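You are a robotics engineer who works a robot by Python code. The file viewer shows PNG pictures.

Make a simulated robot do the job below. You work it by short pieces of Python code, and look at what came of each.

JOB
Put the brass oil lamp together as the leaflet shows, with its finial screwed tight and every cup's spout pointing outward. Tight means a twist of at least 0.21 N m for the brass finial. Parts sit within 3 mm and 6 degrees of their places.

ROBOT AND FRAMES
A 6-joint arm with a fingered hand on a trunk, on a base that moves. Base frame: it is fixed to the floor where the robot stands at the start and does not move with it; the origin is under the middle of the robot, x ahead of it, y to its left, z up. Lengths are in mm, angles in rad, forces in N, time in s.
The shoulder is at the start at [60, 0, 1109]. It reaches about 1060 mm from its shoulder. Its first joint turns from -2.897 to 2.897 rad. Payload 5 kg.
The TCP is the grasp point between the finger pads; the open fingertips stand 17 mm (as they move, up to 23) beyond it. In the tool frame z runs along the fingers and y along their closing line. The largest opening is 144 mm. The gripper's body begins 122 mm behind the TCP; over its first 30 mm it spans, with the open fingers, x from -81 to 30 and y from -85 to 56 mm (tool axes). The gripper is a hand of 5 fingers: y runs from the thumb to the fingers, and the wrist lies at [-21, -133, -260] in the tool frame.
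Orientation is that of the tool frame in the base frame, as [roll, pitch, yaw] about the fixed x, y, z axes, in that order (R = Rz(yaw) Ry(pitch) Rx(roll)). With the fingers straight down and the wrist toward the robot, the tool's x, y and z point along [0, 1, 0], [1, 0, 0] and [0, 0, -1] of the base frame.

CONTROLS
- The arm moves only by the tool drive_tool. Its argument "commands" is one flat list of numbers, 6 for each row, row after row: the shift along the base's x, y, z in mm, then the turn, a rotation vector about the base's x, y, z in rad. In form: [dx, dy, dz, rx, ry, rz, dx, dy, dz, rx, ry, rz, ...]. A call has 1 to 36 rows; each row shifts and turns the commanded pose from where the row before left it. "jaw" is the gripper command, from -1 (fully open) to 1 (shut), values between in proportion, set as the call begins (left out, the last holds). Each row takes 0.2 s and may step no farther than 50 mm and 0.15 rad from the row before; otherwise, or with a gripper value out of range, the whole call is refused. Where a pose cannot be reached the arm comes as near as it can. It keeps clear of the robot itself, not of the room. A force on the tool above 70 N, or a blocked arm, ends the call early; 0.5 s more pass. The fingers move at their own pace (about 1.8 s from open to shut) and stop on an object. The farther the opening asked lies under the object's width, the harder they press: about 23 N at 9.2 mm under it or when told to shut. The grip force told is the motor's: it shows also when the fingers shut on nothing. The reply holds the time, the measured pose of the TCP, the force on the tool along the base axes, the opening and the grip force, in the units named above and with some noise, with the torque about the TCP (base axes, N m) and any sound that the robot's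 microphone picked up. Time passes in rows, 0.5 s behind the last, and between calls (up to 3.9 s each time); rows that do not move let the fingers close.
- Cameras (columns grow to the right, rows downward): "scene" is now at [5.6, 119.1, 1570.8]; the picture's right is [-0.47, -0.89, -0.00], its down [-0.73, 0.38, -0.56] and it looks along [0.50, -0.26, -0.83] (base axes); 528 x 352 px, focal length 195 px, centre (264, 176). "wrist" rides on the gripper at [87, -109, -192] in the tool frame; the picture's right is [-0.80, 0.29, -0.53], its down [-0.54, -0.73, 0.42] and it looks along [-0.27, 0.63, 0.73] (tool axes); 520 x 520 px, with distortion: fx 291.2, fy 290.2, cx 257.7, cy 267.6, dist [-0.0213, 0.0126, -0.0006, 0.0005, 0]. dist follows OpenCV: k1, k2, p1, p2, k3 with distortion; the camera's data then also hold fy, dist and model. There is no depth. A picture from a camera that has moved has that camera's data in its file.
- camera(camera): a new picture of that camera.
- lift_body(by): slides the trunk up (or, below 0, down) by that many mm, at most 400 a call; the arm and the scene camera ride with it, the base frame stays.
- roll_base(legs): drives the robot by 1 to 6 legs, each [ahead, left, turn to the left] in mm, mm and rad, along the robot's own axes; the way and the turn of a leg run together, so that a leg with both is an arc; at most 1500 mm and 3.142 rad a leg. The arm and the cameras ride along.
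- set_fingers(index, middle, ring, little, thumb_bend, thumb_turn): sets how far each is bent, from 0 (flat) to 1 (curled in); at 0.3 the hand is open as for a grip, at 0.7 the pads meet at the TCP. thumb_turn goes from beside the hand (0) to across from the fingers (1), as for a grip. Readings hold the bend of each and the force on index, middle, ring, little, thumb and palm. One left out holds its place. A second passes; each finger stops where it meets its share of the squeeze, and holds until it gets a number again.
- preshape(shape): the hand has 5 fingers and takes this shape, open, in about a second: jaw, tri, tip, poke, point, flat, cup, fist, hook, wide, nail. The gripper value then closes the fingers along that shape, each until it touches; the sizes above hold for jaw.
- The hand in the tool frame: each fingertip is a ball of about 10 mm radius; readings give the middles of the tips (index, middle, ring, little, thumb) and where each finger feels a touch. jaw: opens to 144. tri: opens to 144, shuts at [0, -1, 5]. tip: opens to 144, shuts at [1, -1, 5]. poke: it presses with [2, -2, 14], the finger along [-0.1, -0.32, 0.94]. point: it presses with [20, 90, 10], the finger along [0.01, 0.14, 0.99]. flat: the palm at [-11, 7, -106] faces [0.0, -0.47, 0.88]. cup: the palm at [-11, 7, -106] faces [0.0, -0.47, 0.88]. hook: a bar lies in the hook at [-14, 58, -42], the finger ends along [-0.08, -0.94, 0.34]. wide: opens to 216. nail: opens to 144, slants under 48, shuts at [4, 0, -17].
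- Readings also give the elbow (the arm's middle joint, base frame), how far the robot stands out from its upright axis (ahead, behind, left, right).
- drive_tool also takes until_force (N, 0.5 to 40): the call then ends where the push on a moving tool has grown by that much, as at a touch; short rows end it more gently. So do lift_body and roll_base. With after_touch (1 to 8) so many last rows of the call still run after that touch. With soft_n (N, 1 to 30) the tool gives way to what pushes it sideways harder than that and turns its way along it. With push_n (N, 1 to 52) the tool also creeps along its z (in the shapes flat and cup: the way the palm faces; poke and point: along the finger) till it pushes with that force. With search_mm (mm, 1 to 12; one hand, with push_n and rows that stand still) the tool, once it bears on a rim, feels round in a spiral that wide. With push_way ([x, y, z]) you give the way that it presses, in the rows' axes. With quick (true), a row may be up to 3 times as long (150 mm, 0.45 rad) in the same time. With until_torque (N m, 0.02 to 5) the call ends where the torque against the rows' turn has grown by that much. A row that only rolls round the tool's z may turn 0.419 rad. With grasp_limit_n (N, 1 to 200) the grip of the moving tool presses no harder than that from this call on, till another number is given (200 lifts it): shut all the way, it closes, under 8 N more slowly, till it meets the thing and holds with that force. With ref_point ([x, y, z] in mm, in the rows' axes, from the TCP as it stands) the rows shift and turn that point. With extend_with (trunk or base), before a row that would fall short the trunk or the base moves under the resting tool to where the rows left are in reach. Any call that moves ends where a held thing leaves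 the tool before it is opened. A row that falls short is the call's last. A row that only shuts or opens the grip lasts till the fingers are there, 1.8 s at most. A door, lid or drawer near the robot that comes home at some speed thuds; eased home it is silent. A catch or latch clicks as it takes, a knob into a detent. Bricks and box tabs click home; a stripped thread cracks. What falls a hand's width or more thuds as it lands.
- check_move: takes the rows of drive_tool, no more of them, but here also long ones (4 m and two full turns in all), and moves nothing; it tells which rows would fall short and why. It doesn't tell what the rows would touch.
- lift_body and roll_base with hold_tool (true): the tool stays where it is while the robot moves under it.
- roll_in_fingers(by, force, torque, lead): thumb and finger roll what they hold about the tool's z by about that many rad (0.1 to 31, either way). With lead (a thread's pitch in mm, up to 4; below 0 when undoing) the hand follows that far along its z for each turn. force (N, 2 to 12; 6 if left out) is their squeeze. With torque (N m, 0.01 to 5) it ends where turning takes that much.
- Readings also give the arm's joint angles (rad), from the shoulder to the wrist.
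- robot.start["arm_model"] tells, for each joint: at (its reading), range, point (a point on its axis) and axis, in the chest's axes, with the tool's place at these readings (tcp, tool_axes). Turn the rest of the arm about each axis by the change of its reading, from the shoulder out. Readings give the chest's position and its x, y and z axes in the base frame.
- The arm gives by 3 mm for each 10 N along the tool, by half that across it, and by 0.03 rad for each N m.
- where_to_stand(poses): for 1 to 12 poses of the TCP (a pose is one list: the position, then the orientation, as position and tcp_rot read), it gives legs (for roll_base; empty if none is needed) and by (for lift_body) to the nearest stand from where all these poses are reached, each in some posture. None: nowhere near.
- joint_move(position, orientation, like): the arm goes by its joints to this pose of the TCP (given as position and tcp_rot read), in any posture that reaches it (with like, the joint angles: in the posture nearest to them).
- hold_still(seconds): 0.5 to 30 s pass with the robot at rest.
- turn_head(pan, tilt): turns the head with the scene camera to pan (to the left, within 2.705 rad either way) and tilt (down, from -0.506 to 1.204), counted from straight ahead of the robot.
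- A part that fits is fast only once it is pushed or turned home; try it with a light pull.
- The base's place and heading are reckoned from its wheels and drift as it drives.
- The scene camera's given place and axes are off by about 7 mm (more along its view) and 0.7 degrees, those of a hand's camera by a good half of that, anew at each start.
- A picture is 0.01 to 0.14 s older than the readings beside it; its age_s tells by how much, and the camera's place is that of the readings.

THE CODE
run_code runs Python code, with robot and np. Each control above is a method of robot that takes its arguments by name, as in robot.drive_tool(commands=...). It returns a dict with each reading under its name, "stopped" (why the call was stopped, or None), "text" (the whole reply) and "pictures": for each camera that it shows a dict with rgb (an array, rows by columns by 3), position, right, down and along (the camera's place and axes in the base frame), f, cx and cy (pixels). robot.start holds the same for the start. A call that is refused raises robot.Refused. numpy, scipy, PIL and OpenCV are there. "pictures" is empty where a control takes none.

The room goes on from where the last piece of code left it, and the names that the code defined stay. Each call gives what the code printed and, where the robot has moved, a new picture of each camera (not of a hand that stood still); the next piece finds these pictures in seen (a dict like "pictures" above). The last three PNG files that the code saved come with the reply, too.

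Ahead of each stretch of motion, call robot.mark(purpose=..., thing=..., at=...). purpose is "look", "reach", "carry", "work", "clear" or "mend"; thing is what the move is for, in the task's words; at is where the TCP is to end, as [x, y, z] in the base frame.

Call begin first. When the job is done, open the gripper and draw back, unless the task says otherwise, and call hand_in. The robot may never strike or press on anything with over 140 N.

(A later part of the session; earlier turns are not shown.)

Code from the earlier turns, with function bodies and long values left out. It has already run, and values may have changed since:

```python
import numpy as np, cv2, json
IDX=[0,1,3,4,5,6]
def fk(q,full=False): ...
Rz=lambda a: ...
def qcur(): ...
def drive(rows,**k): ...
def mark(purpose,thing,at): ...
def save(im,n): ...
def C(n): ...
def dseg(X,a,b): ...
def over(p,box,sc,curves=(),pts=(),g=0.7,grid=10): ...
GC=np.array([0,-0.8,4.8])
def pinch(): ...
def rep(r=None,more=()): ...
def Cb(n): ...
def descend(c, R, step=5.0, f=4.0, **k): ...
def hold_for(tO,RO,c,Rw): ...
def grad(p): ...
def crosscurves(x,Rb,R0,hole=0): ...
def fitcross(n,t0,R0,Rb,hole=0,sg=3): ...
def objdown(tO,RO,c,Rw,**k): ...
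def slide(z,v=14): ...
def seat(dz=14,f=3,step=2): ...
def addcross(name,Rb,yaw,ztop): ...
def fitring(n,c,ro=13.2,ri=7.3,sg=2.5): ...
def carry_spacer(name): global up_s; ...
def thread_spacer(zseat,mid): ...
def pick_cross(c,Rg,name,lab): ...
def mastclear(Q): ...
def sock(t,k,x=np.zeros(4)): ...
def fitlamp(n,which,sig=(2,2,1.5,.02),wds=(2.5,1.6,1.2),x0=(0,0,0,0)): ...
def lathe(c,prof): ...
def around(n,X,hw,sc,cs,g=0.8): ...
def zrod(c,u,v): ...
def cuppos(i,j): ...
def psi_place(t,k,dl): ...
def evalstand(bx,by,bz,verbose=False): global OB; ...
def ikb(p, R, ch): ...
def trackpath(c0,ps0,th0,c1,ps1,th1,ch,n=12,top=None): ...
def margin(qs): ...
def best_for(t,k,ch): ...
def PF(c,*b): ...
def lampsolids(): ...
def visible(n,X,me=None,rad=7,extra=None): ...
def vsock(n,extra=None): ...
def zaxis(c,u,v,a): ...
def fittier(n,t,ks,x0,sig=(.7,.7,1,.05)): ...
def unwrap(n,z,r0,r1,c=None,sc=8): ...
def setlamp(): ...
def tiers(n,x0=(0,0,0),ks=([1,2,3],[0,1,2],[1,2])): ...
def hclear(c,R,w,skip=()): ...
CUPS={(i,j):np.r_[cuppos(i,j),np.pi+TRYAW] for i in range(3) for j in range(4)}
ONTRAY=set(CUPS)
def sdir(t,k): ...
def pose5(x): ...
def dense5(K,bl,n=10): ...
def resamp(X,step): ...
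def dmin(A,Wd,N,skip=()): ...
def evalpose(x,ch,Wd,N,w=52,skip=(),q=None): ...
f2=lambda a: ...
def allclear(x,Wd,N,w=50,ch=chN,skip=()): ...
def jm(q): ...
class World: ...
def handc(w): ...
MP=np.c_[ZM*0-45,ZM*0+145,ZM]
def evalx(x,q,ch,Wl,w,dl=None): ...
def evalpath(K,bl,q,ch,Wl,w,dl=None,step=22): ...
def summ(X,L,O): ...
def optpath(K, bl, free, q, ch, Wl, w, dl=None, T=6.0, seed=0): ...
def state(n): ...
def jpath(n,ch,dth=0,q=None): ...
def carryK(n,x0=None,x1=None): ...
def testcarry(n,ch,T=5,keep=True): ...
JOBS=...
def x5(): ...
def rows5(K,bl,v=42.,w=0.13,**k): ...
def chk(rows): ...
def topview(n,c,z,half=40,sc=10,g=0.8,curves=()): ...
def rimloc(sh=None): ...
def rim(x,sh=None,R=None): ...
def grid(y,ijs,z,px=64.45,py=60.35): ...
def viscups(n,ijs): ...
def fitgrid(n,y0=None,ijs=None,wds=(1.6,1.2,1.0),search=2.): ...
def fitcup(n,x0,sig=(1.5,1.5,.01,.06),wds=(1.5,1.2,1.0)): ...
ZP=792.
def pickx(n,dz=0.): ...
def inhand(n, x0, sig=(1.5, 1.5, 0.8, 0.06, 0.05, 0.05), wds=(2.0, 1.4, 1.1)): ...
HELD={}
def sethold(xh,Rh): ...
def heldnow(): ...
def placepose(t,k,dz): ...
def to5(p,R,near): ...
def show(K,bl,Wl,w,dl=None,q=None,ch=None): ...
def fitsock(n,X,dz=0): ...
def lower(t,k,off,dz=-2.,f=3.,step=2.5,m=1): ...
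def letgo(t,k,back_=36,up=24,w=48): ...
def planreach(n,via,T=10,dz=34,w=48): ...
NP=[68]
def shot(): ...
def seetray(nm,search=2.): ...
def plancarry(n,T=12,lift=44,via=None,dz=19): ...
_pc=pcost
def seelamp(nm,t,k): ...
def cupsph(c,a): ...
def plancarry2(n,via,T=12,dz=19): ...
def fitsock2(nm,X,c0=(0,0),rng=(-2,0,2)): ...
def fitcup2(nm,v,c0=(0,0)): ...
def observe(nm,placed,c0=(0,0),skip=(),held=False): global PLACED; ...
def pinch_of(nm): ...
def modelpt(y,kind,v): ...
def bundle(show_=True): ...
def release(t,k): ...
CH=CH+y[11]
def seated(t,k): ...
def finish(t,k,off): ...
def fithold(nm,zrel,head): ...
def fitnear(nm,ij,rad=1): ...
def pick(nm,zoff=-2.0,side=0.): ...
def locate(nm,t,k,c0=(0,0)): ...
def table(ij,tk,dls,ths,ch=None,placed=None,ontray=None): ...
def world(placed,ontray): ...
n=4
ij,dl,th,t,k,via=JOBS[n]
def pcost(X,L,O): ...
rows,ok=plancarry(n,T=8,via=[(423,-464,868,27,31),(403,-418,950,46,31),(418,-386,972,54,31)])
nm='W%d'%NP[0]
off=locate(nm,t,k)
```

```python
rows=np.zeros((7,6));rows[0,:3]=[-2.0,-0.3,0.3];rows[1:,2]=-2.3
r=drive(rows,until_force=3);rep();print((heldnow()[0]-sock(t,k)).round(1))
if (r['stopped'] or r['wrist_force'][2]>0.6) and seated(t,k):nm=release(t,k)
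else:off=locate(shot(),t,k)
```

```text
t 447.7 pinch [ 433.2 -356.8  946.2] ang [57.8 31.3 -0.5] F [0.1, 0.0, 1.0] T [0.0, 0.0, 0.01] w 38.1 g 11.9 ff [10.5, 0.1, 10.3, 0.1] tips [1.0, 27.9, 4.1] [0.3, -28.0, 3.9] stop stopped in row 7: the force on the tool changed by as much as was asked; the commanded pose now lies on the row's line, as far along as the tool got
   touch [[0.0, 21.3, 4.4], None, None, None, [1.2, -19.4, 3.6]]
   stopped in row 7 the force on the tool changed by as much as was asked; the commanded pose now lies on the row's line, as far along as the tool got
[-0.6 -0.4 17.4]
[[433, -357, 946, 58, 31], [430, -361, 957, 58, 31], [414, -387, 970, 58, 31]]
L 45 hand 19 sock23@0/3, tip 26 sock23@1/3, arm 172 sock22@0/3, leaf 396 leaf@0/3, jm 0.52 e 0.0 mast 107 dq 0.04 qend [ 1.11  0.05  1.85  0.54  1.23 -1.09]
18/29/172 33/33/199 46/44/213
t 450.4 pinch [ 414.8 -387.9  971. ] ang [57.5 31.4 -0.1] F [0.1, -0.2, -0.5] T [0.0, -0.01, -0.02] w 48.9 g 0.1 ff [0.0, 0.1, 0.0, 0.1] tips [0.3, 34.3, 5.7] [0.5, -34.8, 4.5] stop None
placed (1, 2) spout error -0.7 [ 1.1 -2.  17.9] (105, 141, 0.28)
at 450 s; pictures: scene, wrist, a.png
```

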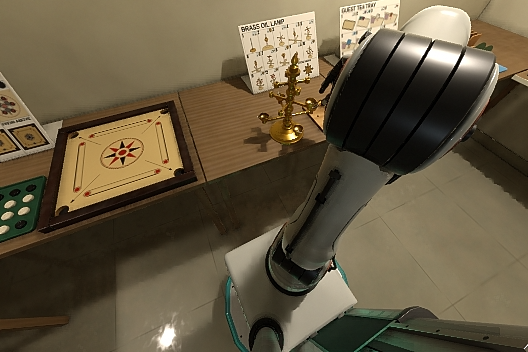

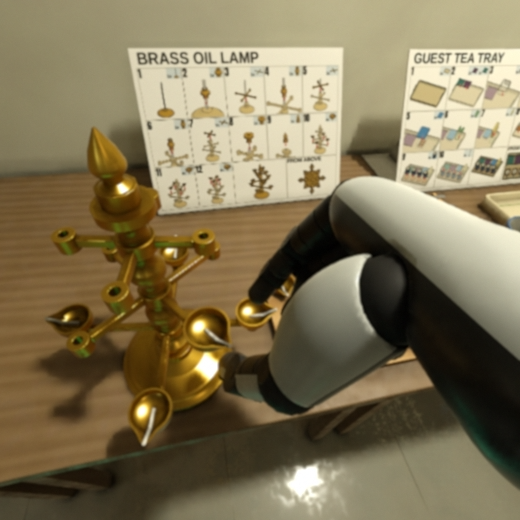

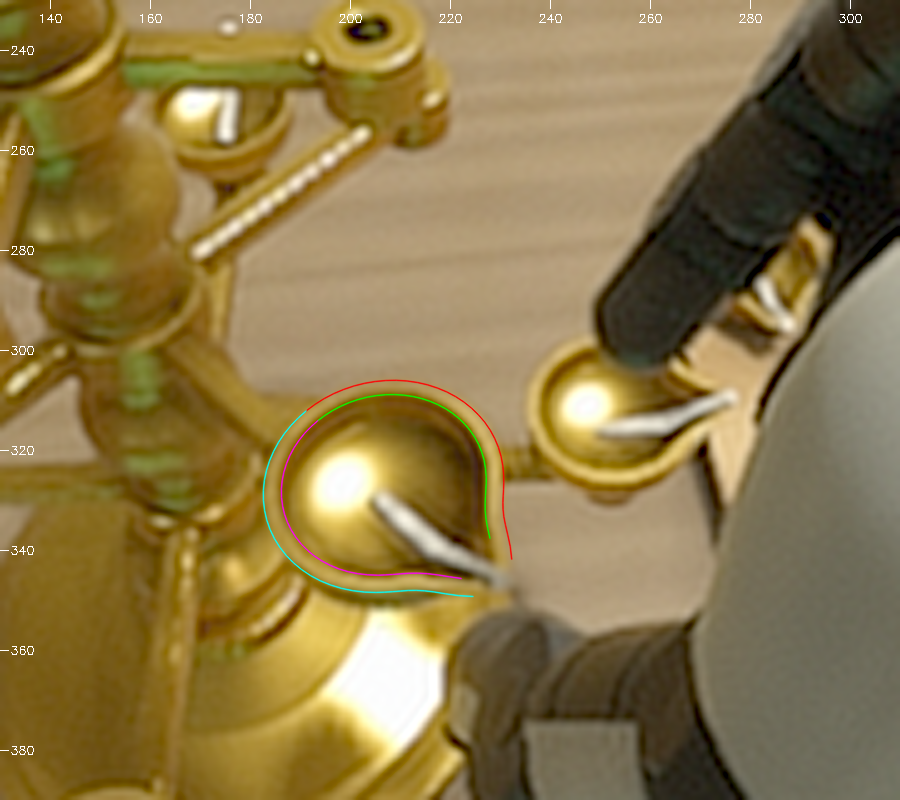

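```python
PEG=11.5
def finish(t,k,off):
    r=lower(t,k,np.array(off),dz=-3.5,f=4.)
    if (r['stopped'] or r['wrist_force'][2]>0.6) and seated(t,k):return release(t,k)
    print('NOT SEATED');locate(shot(),t,k);return False
def reachpick(n_,via,T=12,Tc=12,side=0.,cv=None):
    global n,ij,dl,th,t,k,rows,ok
    n=n_;ij,dl,th,t,k,_=JOBS[n]
    rows,ok=planreach(n,via,T=T)
    if not ok:return
    mark('reach','cup %d'%(n+1),pose5(pickx(n))[0]);r=drive(rows);rep();print(qcur()[IDX])
    nm=shot();xc=fitnear(nm,ij);print((xc[:3]-pinch()).round(1));ok=False
    save(over(C(nm),(120,230,340,430),3,[k_ for v in sorted(ONTRAY) for k_ in rim(CUPS[v]+xc-CUPS[ij])],pts=[pinch()],grid=50),'b.png')
    if r['stopped'] is None and np.linalg.norm((xc[:2]-pinch()[:2]))<5 and qcur()[5]>0.2:
        ok=pick(nm,side=side);print('picked',ok,qcur()[IDX])
        if ok and Tc:rows,ok=plancarry(n,T=Tc,via=cv,dz=16)
JOBS[5]=((0,3),-8,20,1,1,[(385,-570,885,-16,18),(335,-345,955,-45,18),(405,-225,972,-62,21)])
reachpick(5,[(415,-500,950,32,20),(430,-635,880,-3,15)])
```

```text
254 549
[[415, -388, 971, 58, 31], [425, -485, 943, 35, 28], [426, -603, 866, 4, 15], [434, -664, 826, -12, 20]]
L 315 hand 32 cup12@1/15, tip 16 cup12@1/15, arm 141 cup12@15/15, leaf 366 leaf@15/15, jm 0.40 e 0.0 mast 107 dq 0.25 qend [ 0.95  0.48  1.57 -0.74  0.55  1.25]
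34/17/196 35/24/194 58/56/188 82/78/178 91/83/164 102/85/152 74/55/147 53/32/144 34/25/140
14 ok True
t 454.3 pinch [ 433.5 -664.   825.1] ang [-11.9  19.8  -0. ] F [-0.4, -0.2, -0.3] T [-0.01, 0.04, 0.01] w 48.9 g 0.0 ff [0.1, 0.1, 0.0, 0.0] tips [0.3, 34.3, 5.7] [0.5, -34.8, 4.5] stop None
[ 0.944  0.478  1.58  -0.744  0.555  1.26 ]
W92 near fit [-0.71  0.46  0.33] (467, 564, 0.31)
[ -0.2   0.3 -31.1]
W92 near fit [-0.71  0.46  0.33] (467, 564, 0.31)
t 456.2 pinch [ 434.1 -663.4  792.5] ang [-11.9  19.8  -0. ] F [0.6, -0.1, -0.5] T [0.01, 0.0, 0.02] w 48.9 g 0.0 ff [0.0, 0.0, 0.0, 0.0] tips [0.3, 34.3, 5.7] [0.5, -34.8, 4.5] stop None
W93 near fit [0.23 0.49 0.13] (471, 564, 0.31)
cup from pinch [ 0.21 -0.19  1.35]
t 458.4 pinch [ 434.2 -663.2  792.2] ang [-11.9  19.8  -0. ] F [0.1, -0.4, 0.2] T [0.01, -0.02, 0.01] w 37.0 g 12.3 ff [11.3, 0.1, 11.2, 0.1] tips [1.2, 26.9, 5.9] [-0.4, -29.4, 3.6] stop None
   mean force [-0.11, -0.25, -0.01]
   touch [[0.3, 19.5, 5.0], None, None, None, [1.5, -21.7, 4.2]]
W94 hold from pinch [0.7  0.01 1.35] heading 175.9 (92, 141, 0.32)
picked True [ 0.942  0.515  1.609 -0.812  0.492  1.372]
128 918
[[434, -663, 792, -12, 20], [434, -663, 844, -12, 20], [385, -567, 896, -31, 20], [315, -375, 953, -40, 18], [407, -246, 969, -56, 19], [457, -242, 964, -64, 20]]
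L 573 hand 25 sock21@27/27, tip 25 sock11@26/27, arm 112 cup12@8/27, cup 6 sock11@27/27, leaf 362 leaf@0/27, jm 0.29 e 0.0 mast 42 dq 0.10 qend [ 0.09  0.19  1.62 -1.35  2.19  1.97]
28/29/121/11 42/45/145/31 81/73/135/65 105/93/119/102 101/108/111/112 71/98/114/114 47/84/115/108 41/57/118/81 44/45/127/62 51/46/135/50 41/47/137/46 36/40/140/46 44/34/150/39 39/24/149/13 24/28/146/5
20 ok True min hand 25 cup 6
at 458 s; pictures: scene, wrist, b.png, a.png
```

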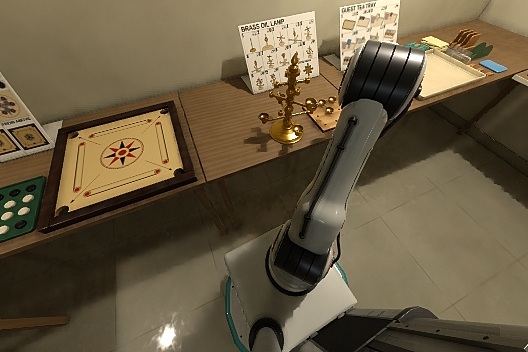

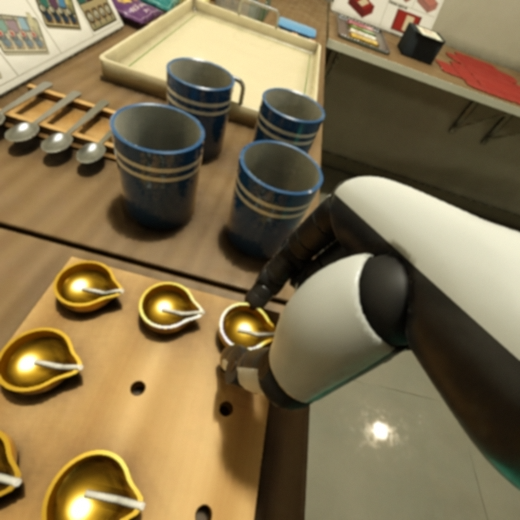

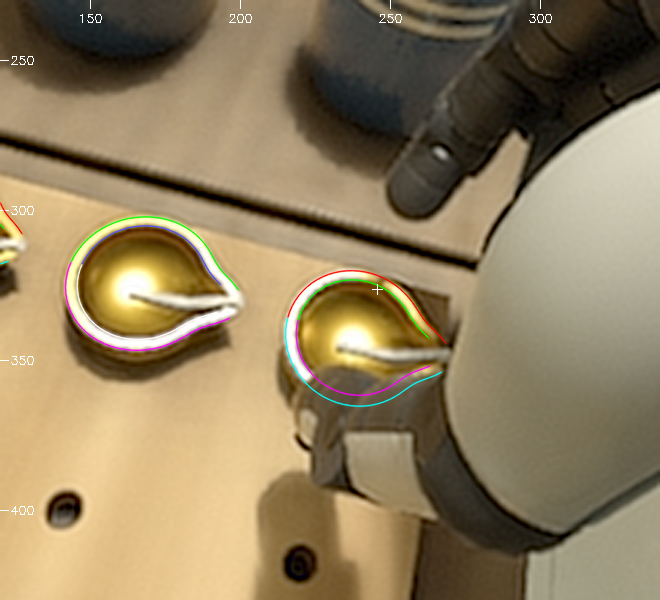

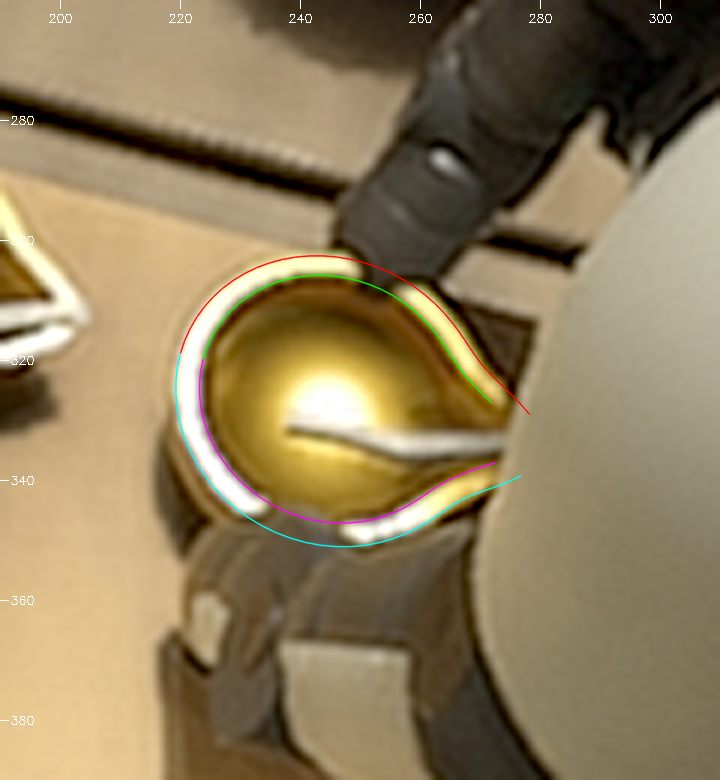

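```python
def carry():
    global off
    mark('carry','cup %d'%(n+1),placepose(t,k,0)[0]);r=drive(rows);ONTRAY.discard(ij);rep();print(qcur()[IDX]);off=locate(shot(),t,k)
carry()
```

```text
t 462.9 pinch [ 457.1 -242.   965. ] ang [-64.4  20.2   0. ] F [-0.7, 0.5, 0.1] T [0.02, 0.01, 0.02] w 37.1 g 12.5 ff [11.1, 0.0, 11.2, 0.1] tips [0.2, 26.4, 4.8] [-0.4, -29.4, 3.6] stop None
   touch [[0.5, 19.3, 4.9], None, None, None, [1.6, -20.6, 3.5]]
[ 0.08   0.194  1.627 -1.353  2.185  1.979]
W95 [('s', (1, 0)), ('s', (2, 0)), ('s', (2, 1)), ('s', (2, 2)), ('c', (0, 0)), ('c', (0, 1))] res px [0.1, 0.0, 0.1, -0.6, -0.7, 0.3, 0.0, 0.2, -0.1, 0.3, 0.4, -0.6] socket offset [1.82 0.52 0.57]
W95 held cup [ 457.3 -242.8  966.4] heading 123.4 tilt [-0.4  0.9] (80, 141, 0.34) from pinch [ 0.7 -0.2  1.4]
  held model over socket [ 0.2 -0.5 35. ] seen-model [-0.1 -0.1  0. ]
at 463 s; pictures: scene, wrist, a.png
```

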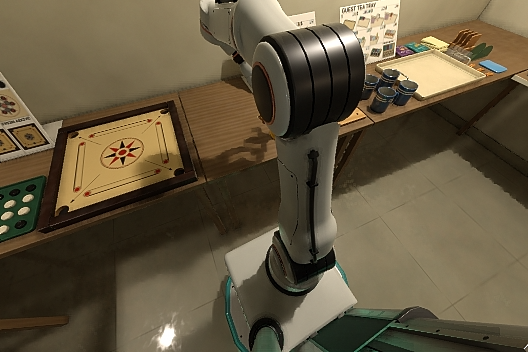

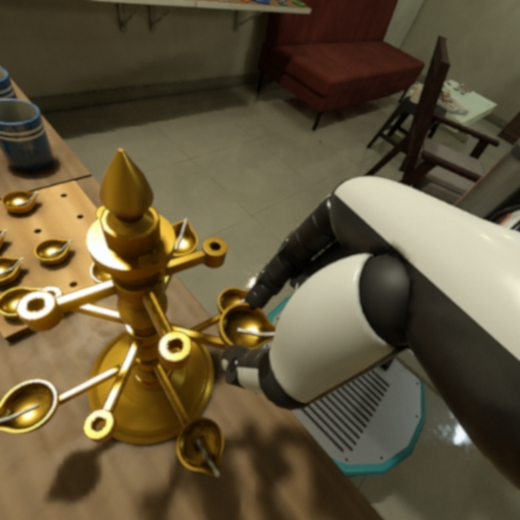

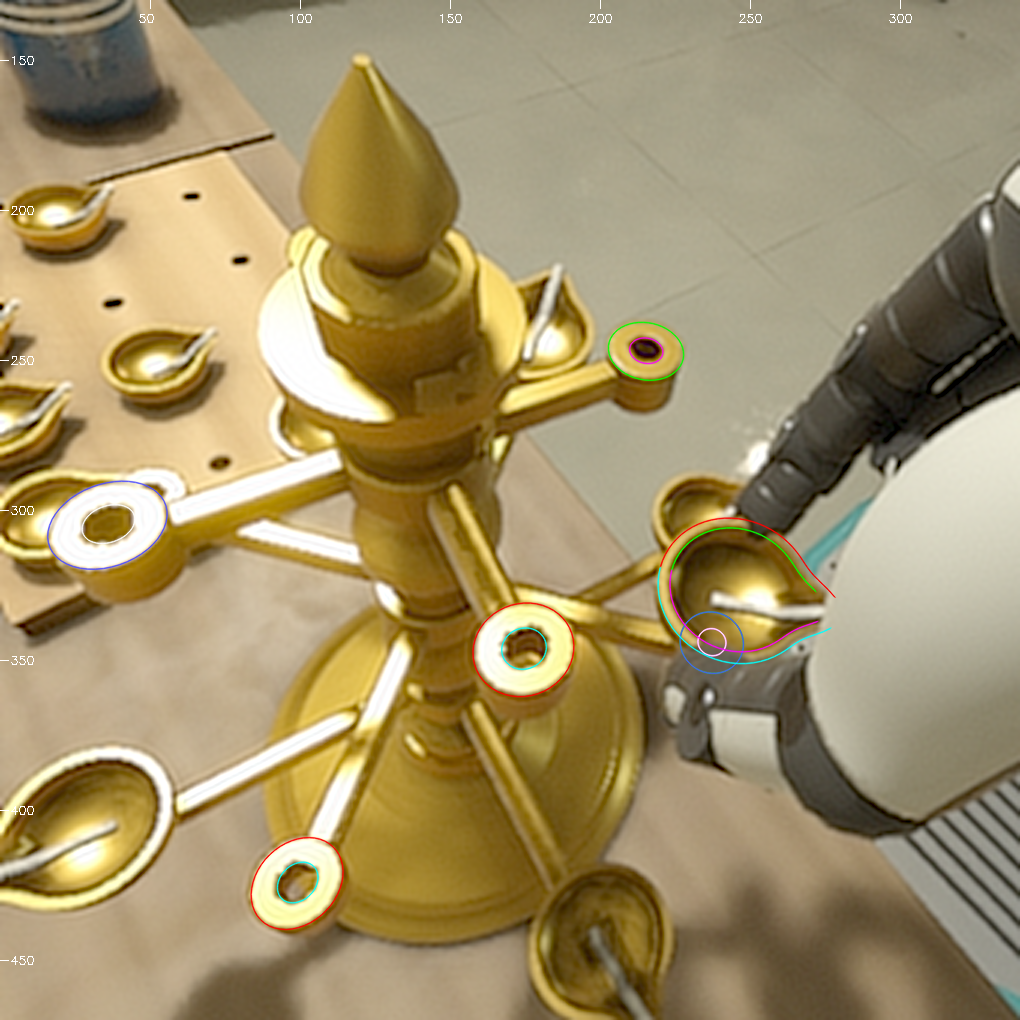

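```python
nm=finish(t,k,[1.3,0.4])
```

```text
t 465.5 pinch [ 457.5 -241.5  948.2] ang [-64.3  19.7   0.1] F [-1.0, 0.3, 1.6] T [0.01, -0.02, 0.04] w 37.2 g 12.1 ff [11.7, 0.0, 11.2, 0.0] tips [0.2, 26.4, 4.8] [-0.4, -29.4, 3.6] stop stopped in row 9: the force on the tool changed by as much as was asked; the commanded pose now lies on the row's line, as far along as the tool got
   touch [[0.6, 18.9, 4.8], None, None, None, [0.3, -21.0, 3.9]]
   stopped in row 9 the force on the tool changed by as much as was asked; the commanded pose now lies on the row's line, as far along as the tool got
rim over socket [ 0.6  0.  18.2]
[[458, -242, 948, -64, 20], [455, -237, 959, -64, 20], [442, -209, 972, -64, 20]]
L 45 hand 27 sock21@0/3, tip 37 sock21@1/3, arm 137 sock21@0/3, leaf 386 leaf@0/3, jm 0.61 e 0.0 mast 107 dq 0.04 qend [ 0.03  0.14  1.67 -1.36  2.25  1.98]
27/36/137 45/45/165 58/57/178
t 468.8 pinch [ 443.  -209.4  969.9] ang [-64.3  19.6   0. ] F [-0.3, 0.1, 0.8] T [-0.05, -0.03, 0.0] w 48.9 g 0.1 ff [0.1, 0.0, 0.0, 0.0] tips [0.1, 34.6, 5.9] [0.2, -35.8, 4.4] stop None
placed (1, 1) spout error -0.4 [ 1.9 -0.3 17.9] (118, 141, 0.28)
at 469 s; pictures: scene, wrist, a.png
```

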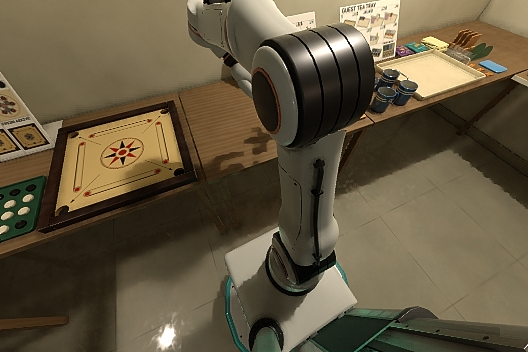

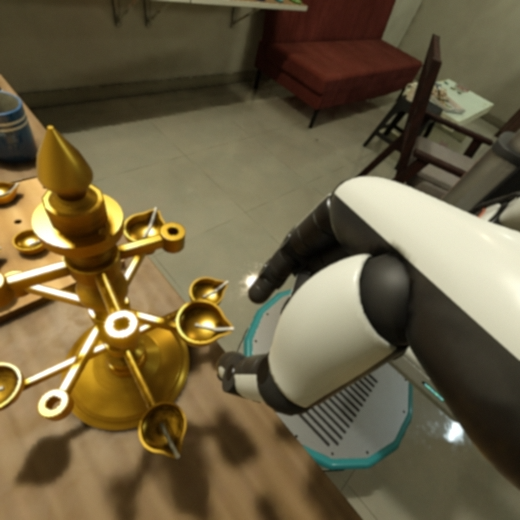

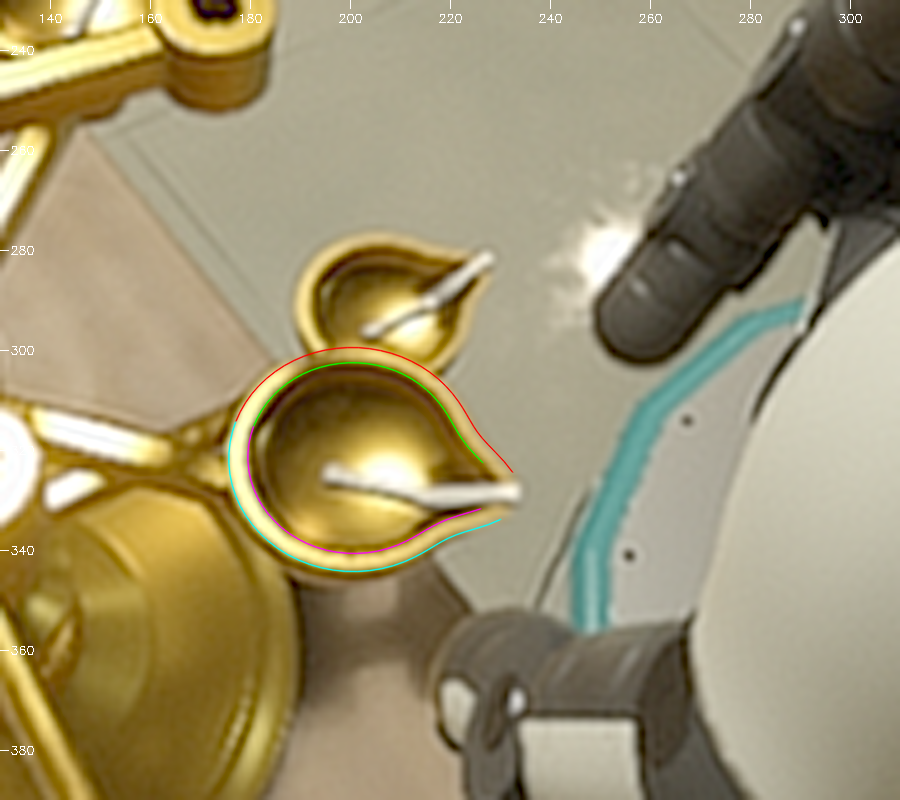

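```python
def qat(ij,dl_,th_,ch):
    x=np.r_[CUPS[ij][:2],ZP,-3.9+dl_,th_];q,e=ikb(*pose5(x),ch);return jm(q) if e<1 and q[5]>0 else -1
def qpl(tk,dl_,th_,ch):
    x=np.r_[sock(*tk)+[0,0,33],psi_place(*tk,dl_),th_];q,e=ikb(*pose5(x),ch)
    if e>1 or q[5]<0:return -1
    T,P,A=fk(q,True);d=MP-P[2];al=d@A[2];rad=np.linalg.norm(d-al[:,None]*A[2],axis=1)
    ms=min((np.hypot(np.maximum(abs(al)-62,0),np.maximum(rad-62,0))-22).min(),dseg(MP,P[1],P[2]).min()-72)
    return jm(q) if ms>25 else -0.5
CAND=[((1,3),-5,15,(1,3)),((1,1),12,12,(1,0)),((1,1),18,20,(1,0)),((2,2),-33,8,(2,0)),((2,0),38,17,(2,1)),((2,1),15,10,(2,2)),((2,3),0,8,(2,3)),((2,2),35,6,(2,1)),((2,0),38,17,(2,3)),((2,1),33,8,(2,2))]
print(CAND)
for bx,by in((-44,-41),(10,-41),(50,-41),(20,-100),(60,-100)):
    for zc in(930,1000,1050,1100):
        ch=np.array([bx,by,zc],float);print(bx,by,zc,' '.join('%5.2f>%5.2f'%(qat(a,b,c_,ch),qpl(d,b,c_,ch)) for a,b,c_,d in CAND))
```

```text
[((1, 3), -5, 15, (1, 3)), ((1, 1), 12, 12, (1, 0)), ((1, 1), 18, 20, (1, 0)), ((2, 2), -33, 8, (2, 0)), ((2, 0), 38, 17, (2, 1)), ((2, 1), 15, 10, (2, 2)), ((2, 3), 0, 8, (2, 3)), ((2, 2), 35, 6, (2, 1)), ((2, 0), 38, 17, (2, 3)), ((2, 1), 33, 8, (2, 2))]
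-44 -41 930  0.59> 0.66  0.40>-1.00  0.17>-1.00  0.55> 0.52  0.28> 0.22  0.52> 0.30  0.72> 0.59  0.51>-1.00  0.28> 0.76  0.42> 0.25
-44 -41 1000  0.48> 0.83  0.28>-1.00  0.01>-1.00  0.62> 0.77  0.14> 0.52  0.40> 0.31  0.74> 0.59  0.37> 0.23  0.14> 0.96  0.27> 0.26
-44 -41 1050  0.41> 0.91  0.21>-1.00 -0.07>-1.00  0.63> 0.89  0.06> 0.68  0.32> 0.34  0.67> 0.62  0.27> 0.46  0.06> 1.00  0.17> 0.29
-44 -41 1100  0.36> 0.97  0.18>-1.00 -1.00>-1.00  0.62> 0.93  0.03> 0.83  0.27> 0.39  0.61> 0.66  0.19> 0.63  0.03> 1.02  0.09> 0.34
10 -41 930  0.49> 0.88  0.32>-1.00  0.13>-1.00  0.85> 0.74  0.26> 0.35  0.43>-0.50  0.73> 0.48  0.43>-1.00  0.26> 0.78  0.34>-0.50
10 -41 1000  0.38> 1.02  0.19>-1.00 -0.03>-1.00  0.90> 0.88  0.14> 0.61  0.30>-0.50  0.61> 0.49  0.28> 0.39  0.14> 0.88  0.19>-0.50
10 -41 1050  0.31> 1.02  0.13> 0.04 -0.03>-1.00  0.91> 0.87  0.09> 0.76  0.23>-0.50  0.54> 0.52  0.18> 0.59  0.09> 0.90  0.08>-0.50
10 -41 1100  0.27> 1.00  0.12> 0.32 -1.00> 0.19  0.90> 0.85  0.10> 0.80  0.18> 0.25  0.48> 0.57  0.10> 0.75  0.10> 0.93 -0.01>-0.50
50 -41 930  0.43> 0.93  0.27>-1.00  0.12>-1.00  1.02> 0.75  0.27> 0.41  0.37>-0.50  0.65> 0.42  0.39> 0.13  0.27> 0.76  0.30>-0.50
50 -41 1000  0.31> 0.98  0.13>-1.00 -0.01>-1.00  1.06> 0.81  0.16> 0.63  0.24>-0.50  0.53> 0.43  0.24> 0.47  0.16> 0.81  0.14>-0.50
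50 -41 1050  0.25> 0.96  0.08> 0.29  0.03> 0.20  1.01> 0.81  0.13> 0.66  0.17>-0.50  0.46> 0.46  0.14> 0.66  0.13> 0.83  0.03>-0.50
50 -41 1100  0.21> 0.93  0.10> 0.31  0.13> 0.34  0.95> 0.79  0.15> 0.70  0.13>-0.50  0.40> 0.50  0.05> 0.78  0.15> 0.87 -0.07>-0.50
20 -100 930  0.46> 0.87  0.31>-1.00  0.07>-1.00  1.08> 0.80  0.18> 0.24  0.41> 0.08  0.67> 0.34  0.35>-1.00  0.18> 0.71  0.28>-0.50
20 -100 1000  0.35> 0.90  0.20>-1.00 -1.00>-1.00  1.13> 0.80  0.05> 0.54  0.29> 0.08  0.56> 0.35  0.18> 0.35  0.05> 0.72  0.12>-0.50
20 -100 1050  0.30> 0.94  0.17> 0.28 -1.00> 0.11  1.06> 0.82  0.05> 0.71  0.24> 0.11  0.49> 0.38  0.08> 0.55  0.05> 0.75  0.02>-0.50
20 -100 1100  0.27> 0.96  0.19> 0.22 -1.00> 0.30  1.00> 0.85  0.12> 0.76  0.21> 0.16  0.44> 0.43 -0.02> 0.73  0.12> 0.79 -0.03>-0.50
60 -100 930  0.39> 0.79  0.26>-1.00  0.06>-1.00  1.07> 0.71  0.19> 0.29  0.35>-0.03  0.60> 0.27  0.31> 0.01  0.19> 0.64  0.24>-0.50
60 -100 1000  0.28> 0.83  0.14> 0.20 -0.03> 0.04  1.04> 0.71  0.09> 0.58  0.23>-0.04  0.49> 0.28  0.14> 0.42  0.09> 0.65  0.06>-0.50
60 -100 1050  0.24> 0.87  0.13> 0.27  0.01> 0.33  0.98> 0.73  0.11> 0.62  0.18>-0.01  0.42> 0.31  0.03> 0.61  0.11> 0.68 -0.05>-0.50
60 -100 1100  0.23> 0.85  0.18> 0.16 -1.00> 0.19  0.92> 0.77  0.18> 0.66  0.18> 0.03  0.37> 0.36 -0.07> 0.72  0.18> 0.73 -0.02>-0.50
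at 469 s; pictures: none, as the robot has not moved
```

```python
JOBS[6]=((1,3),-5,16,1,3,[(520,-625,885,18,13),(565,-530,956,65,13),(580,-420,968,110,16)])
reachpick(6,[(350,-250,975,-52,18),(345,-450,960,-35,16),(470,-635,875,-14,16)],T=14)
```

```text
187 905
[[443, -209, 970, -64, 20], [367, -283, 1000, -40, 14], [339, -418, 980, -39, 13], [462, -622, 867, -17, 11], [498, -669, 826, -9, 16]]
L 571 hand 33 cup11@2/26, tip 18 cup11@2/26, arm 96 fin@18/26, leaf 304 leaf@26/26, jm 0.32 e 0.0 mast 52 dq 0.08 qend [ 0.87  0.63  1.33 -0.75  0.73  1.13]
40/22/176 33/17/166 44/38/158 39/38/149 50/52/138 46/36/125 40/38/113 50/58/104 61/80/98 80/78/96 87/89/102 84/71/110 63/42/116 41/25/121 41/25/121
18 ok True
t 473.5 pinch [ 498.8 -667.8  824.9] ang [-8.9 15.9 -0.4] F [0.3, 0.2, -0.9] T [-0.01, 0.03, -0.04] w 48.9 g 0.0 ff [0.0, 0.1, 0.0, 0.0] tips [0.1, 34.6, 5.9] [0.9, -35.1, 4.4] stop None
[ 0.855  0.618  1.347 -0.768  0.726  1.154]
W97 near fit [ 0.62  0.3  -0.16] (349, 423, 0.27)
[ -0.3  -0.4 -31.3]
W97 near fit [ 0.62  0.3  -0.16] (349, 423, 0.27)
t 475.4 pinch [ 496.2 -668.1  792.5] ang [-9.2 16.1  0.2] F [-0.2, 0.0, -0.2] T [0.03, 0.04, 0.0] w 48.9 g 0.1 ff [0.0, 0.1, 0.1, 0.0] tips [0.1, 34.6, 5.9] [0.9, -35.1, 4.4] stop None
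W98 near fit [-0.62  0.23  0.83] (363, 423, 0.28)
cup from pinch [ 1.04 -0.01  2.03]
t 477.3 pinch [ 497.2 -669.2  792.3] ang [-9.2 16.1  0.1] F [0.2, -0.1, -0.5] T [0.0, 0.01, 0.01] w 35.1 g 11.6 ff [11.8, 0.0, 11.8, 0.0] tips [-0.3, 26.9, 6.6] [-0.5, -29.5, 4.0] stop None
   mean force [-0.07, 0.1, -0.19]
   touch [[-1.2, 19.3, 5.0], None, None, None, [0.8, -20.3, 3.8]]
W99 hold from pinch [-0.74 -0.17  2.04] heading 175.6 (78, 141, 0.24)
picked True [ 0.86   0.653  1.372 -0.782  0.667  1.213]
112 907
[[497, -669, 792, -9, 16], [497, -669, 844, -9, 16], [524, -602, 874, 26, 16], [555, -509, 956, 63, 17], [558, -417, 967, 108, 16], [547, -379, 963, 119, 16]]
L 619 hand 24 sock23@29/29, tip 28 sock20@29/29, arm 108 sock23@0/29, cup 5 sock13@29/29, leaf 284 leaf@12/29, jm 0.51 e 0.0 mast 107 dq 0.17 qend [ 0.81  0.69  0.89  0.04  1.98 -1.85]
32/29/108/12 47/45/126/32 68/50/140/40 72/53/149/46 82/66/155/47 94/75/158/61 101/94/162/78 96/92/167/94 95/88/172/102 96/87/176/96 89/83/177/78 80/71/176/61 70/59/172/46 57/46/168/33 37/31/151/9 23/28/139/4
24 ok True min hand 24 cup 5
at 477 s; pictures: scene, wrist, b.png, a.png
```

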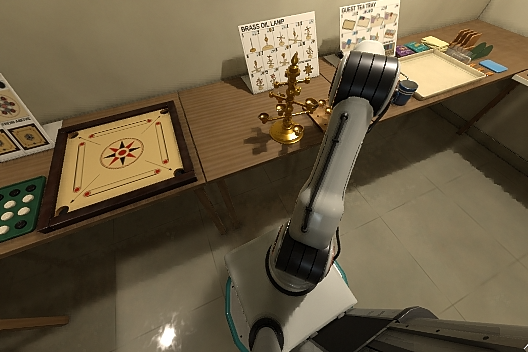

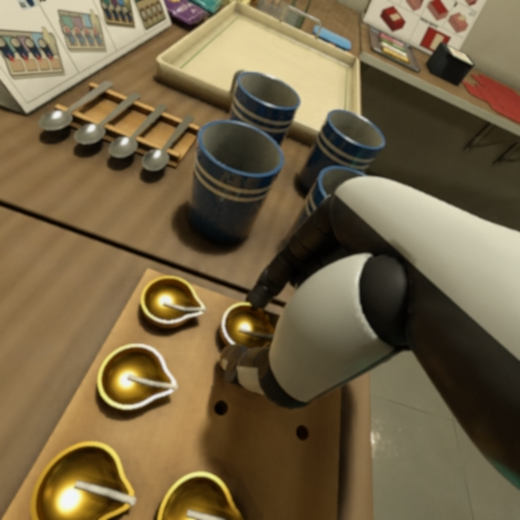

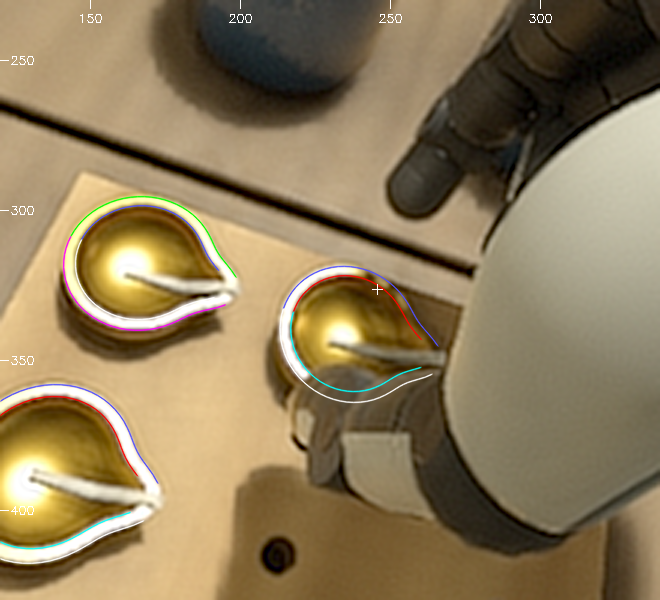

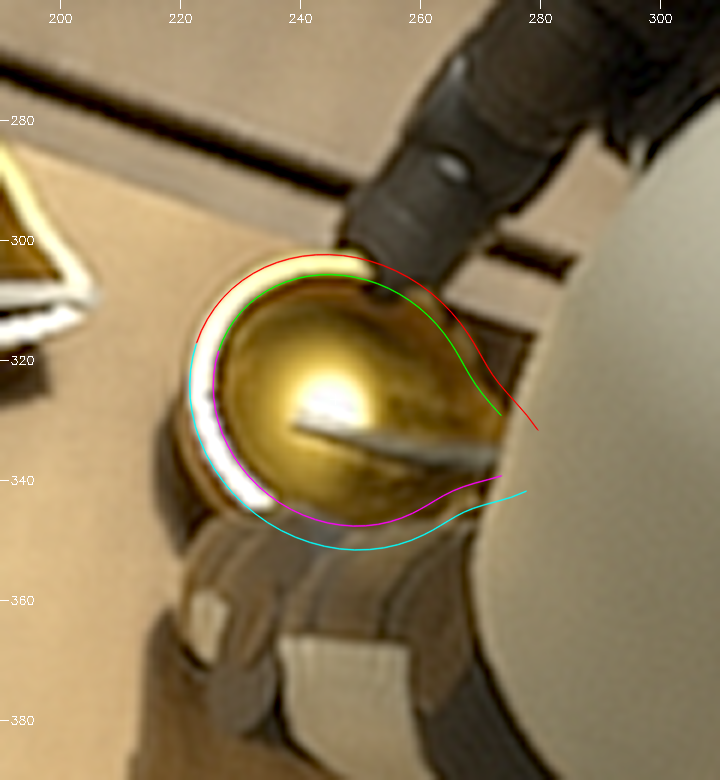

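```python
carry()
```

```text
t 482.6 pinch [ 545.8 -377.8  962.6] ang [118.5  16.3   0.3] F [0.4, 0.2, -0.6] T [0.04, -0.01, 0.02] w 34.1 g 12.0 ff [11.2, 0.0, 11.3, 0.0] tips [-0.3, 26.1, 6.2] [-0.5, -29.5, 4.0] stop None
   touch [[-1.2, 18.9, 5.0], None, None, None, [-1.1, -21.7, 3.6]]
[ 0.803  0.688  0.894  0.037  1.984 -1.852]
W100 [('s', (2, 0)), ('s', (2, 2)), ('s', (2, 3))] res px [0.1, -0.0, 0.0, -0.1, -0.1, 0.0] socket offset [ 0.82 -2.71 -0.14]
W100 held cup [ 545.6 -378.7  964.6] heading -56.7 tilt [5.2 1.9] (67, 141, 0.31) from pinch [-0.7  0.6  2. ]
  held model over socket [-1.4  0.7 33.3] seen-model [-0.7 -0.3 -0. ]
at 483 s; pictures: scene, wrist, a.png
```

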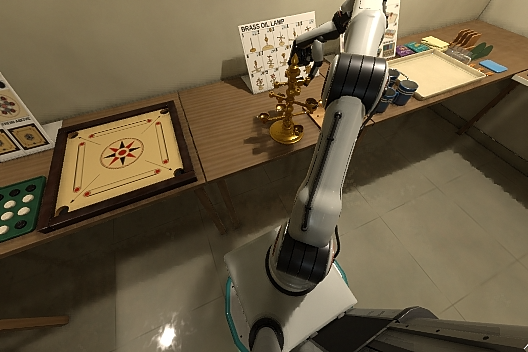

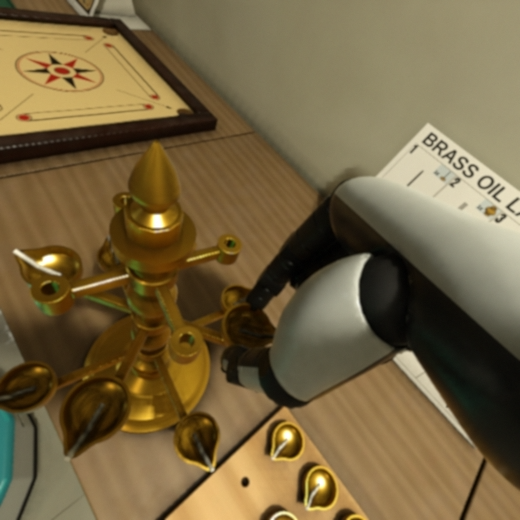

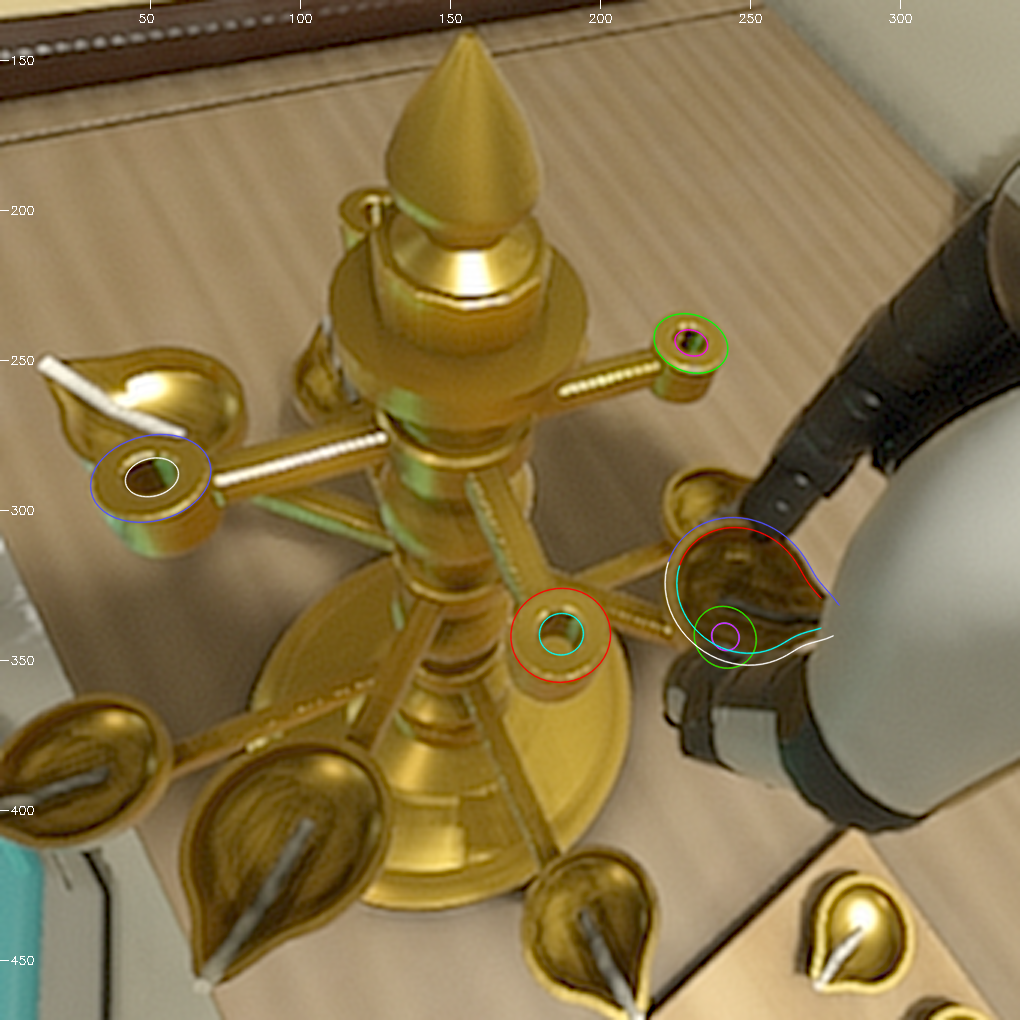

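```python
def nudge(t,k,off,dz=12.5):
    pt,Rg=hold_for(HELD['t'],HELD['R'],sock(t,k)+np.r_[off[:2],0]+[0,0,CH+dz],Rz(sdir(t,k)))
    r=descend(pt+Rg@GC,Rg,step=1.6,f=3,m=3);rep();return locate(shot(),t,k,c0=off[:2])
off=nudge(t,k,off[:2]+[0.3,0.15])
```

```text
t 483.6 pinch [ 548.2 -381.2  960.7] ang [118.6  16.   -0.1] F [0.9, 0.2, 0.0] T [0.0, 0.0, 0.01] w 34.1 g 12.5 ff [11.2, 0.1, 11.2, 0.1] tips [-0.3, 26.1, 6.2] [-0.5, -29.5, 4.0] stop None
   touch [[-1.3, 18.6, 5.7], None, None, None, [-0.3, -20.9, 4.1]]
W101 [('s', (2, 0)), ('s', (2, 2)), ('s', (2, 3))] res px [0.2, 0.1, 0.0, -0.1, -0.2, -0.0] socket offset [ 0.36 -1.84  0.09]
W101 held cup [ 547.9 -382.3  962.7] heading -56.9 tilt [5.5 1.2] (70, 141, 0.32) from pinch [-0.8  0.8  2. ]
  held model over socket [ 0.9 -2.7 31.4] seen-model [-0.8 -0.5 -0. ]
at 484 s; pictures: scene, wrist, a.png
```

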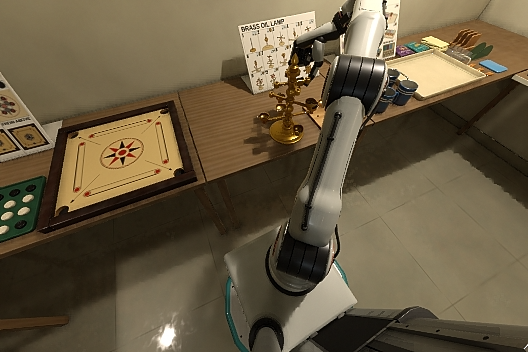

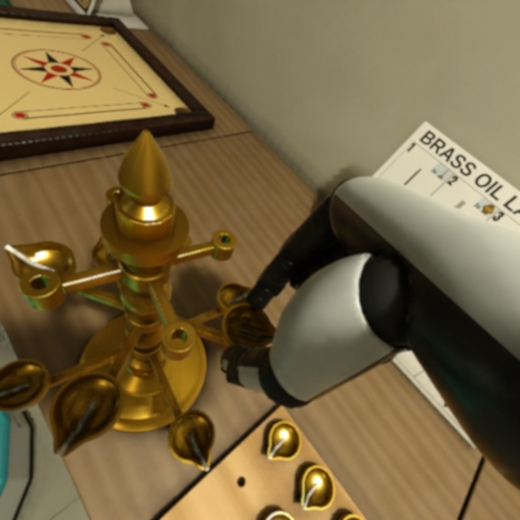

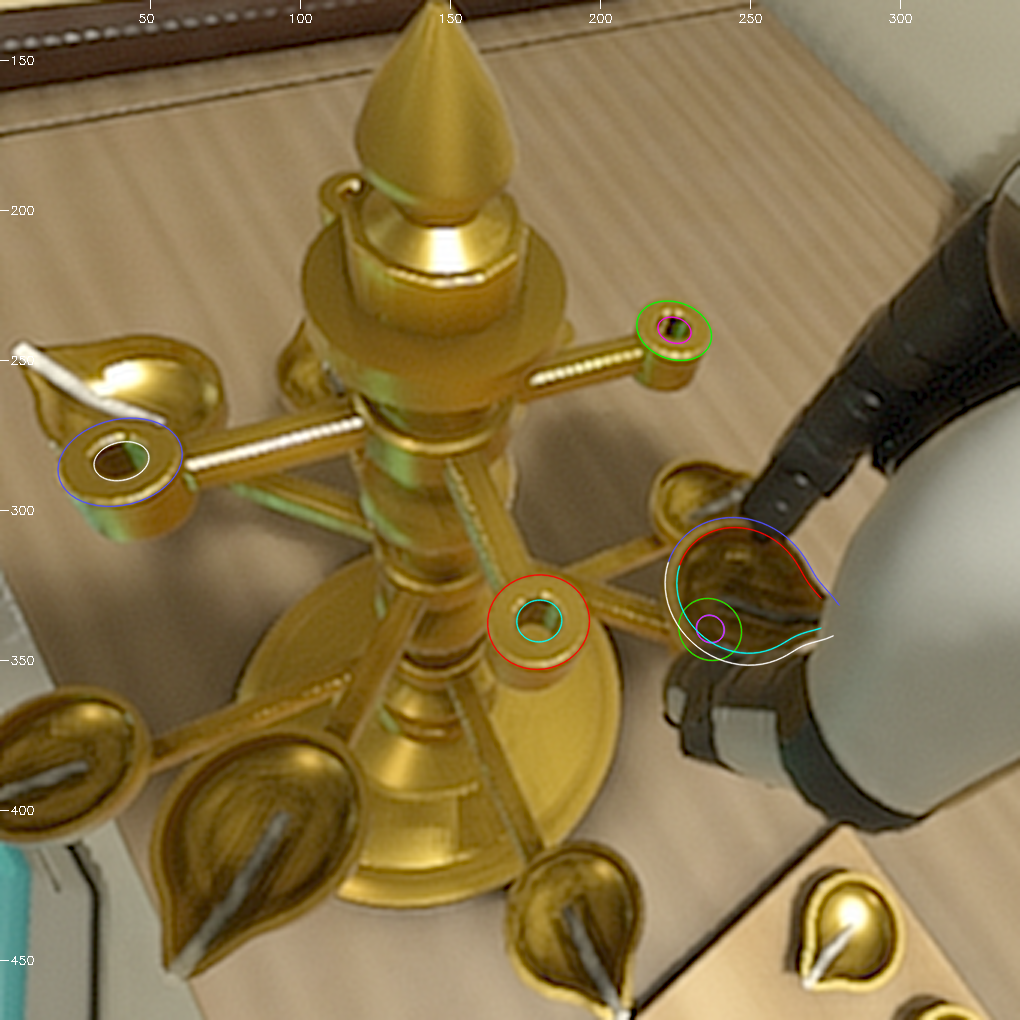

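```python
nm=finish(t,k,[0.55,-1.9])
```

```text
t 485.7 pinch [ 549.3 -380.7  948.6] ang [118.6  16.   -0. ] F [0.1, -0.2, -0.1] T [0.01, -0.02, -0.03] w 34.4 g 12.2 ff [11.7, 0.0, 11.7, 0.0] tips [0.2, 26.5, 4.8] [-0.5, -29.5, 4.0] stop stopped in row 7: the force on the tool changed by as much as was asked; the commanded pose now lies on the row's line, as far along as the tool got
   touch [[-1.3, 18.9, 4.5], None, None, None, [-0.7, -20.7, 3.8]]
   stopped in row 7 the force on the tool changed by as much as was asked; the commanded pose now lies on the row's line, as far along as the tool got
rim over socket [ 2.  -2.2 19.3]
[[549, -381, 949, 119, 16], [552, -385, 959, 119, 16], [567, -412, 973, 119, 16]]
L 45 hand 28 sock23@0/3, tip 39 sock23@0/3, arm 135 fin@0/3, leaf 285 leaf@3/3, jm 0.21 e 0.0 mast 107 dq 0.21 qend [ 0.82  0.93  0.46 -0.08  2.22 -1.88]
28/38/135 48/48/152 61/60/147
t 488.8 pinch [ 565.7 -411.3  970.6] ang [118.9  15.9   0. ] F [0.0, 0.2, -0.8] T [0.02, 0.03, 0.01] w 47.4 g 0.0 ff [0.0, 0.0, 0.0, 0.1] tips [-0.1, 34.1, 5.8] [-0.1, -36.1, 3.5] stop None
placed (1, 3) spout error -0.4 [ 1.3 -0.3 17.9] (125, 141, 0.27)
at 489 s; pictures: scene, wrist, a.png
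```

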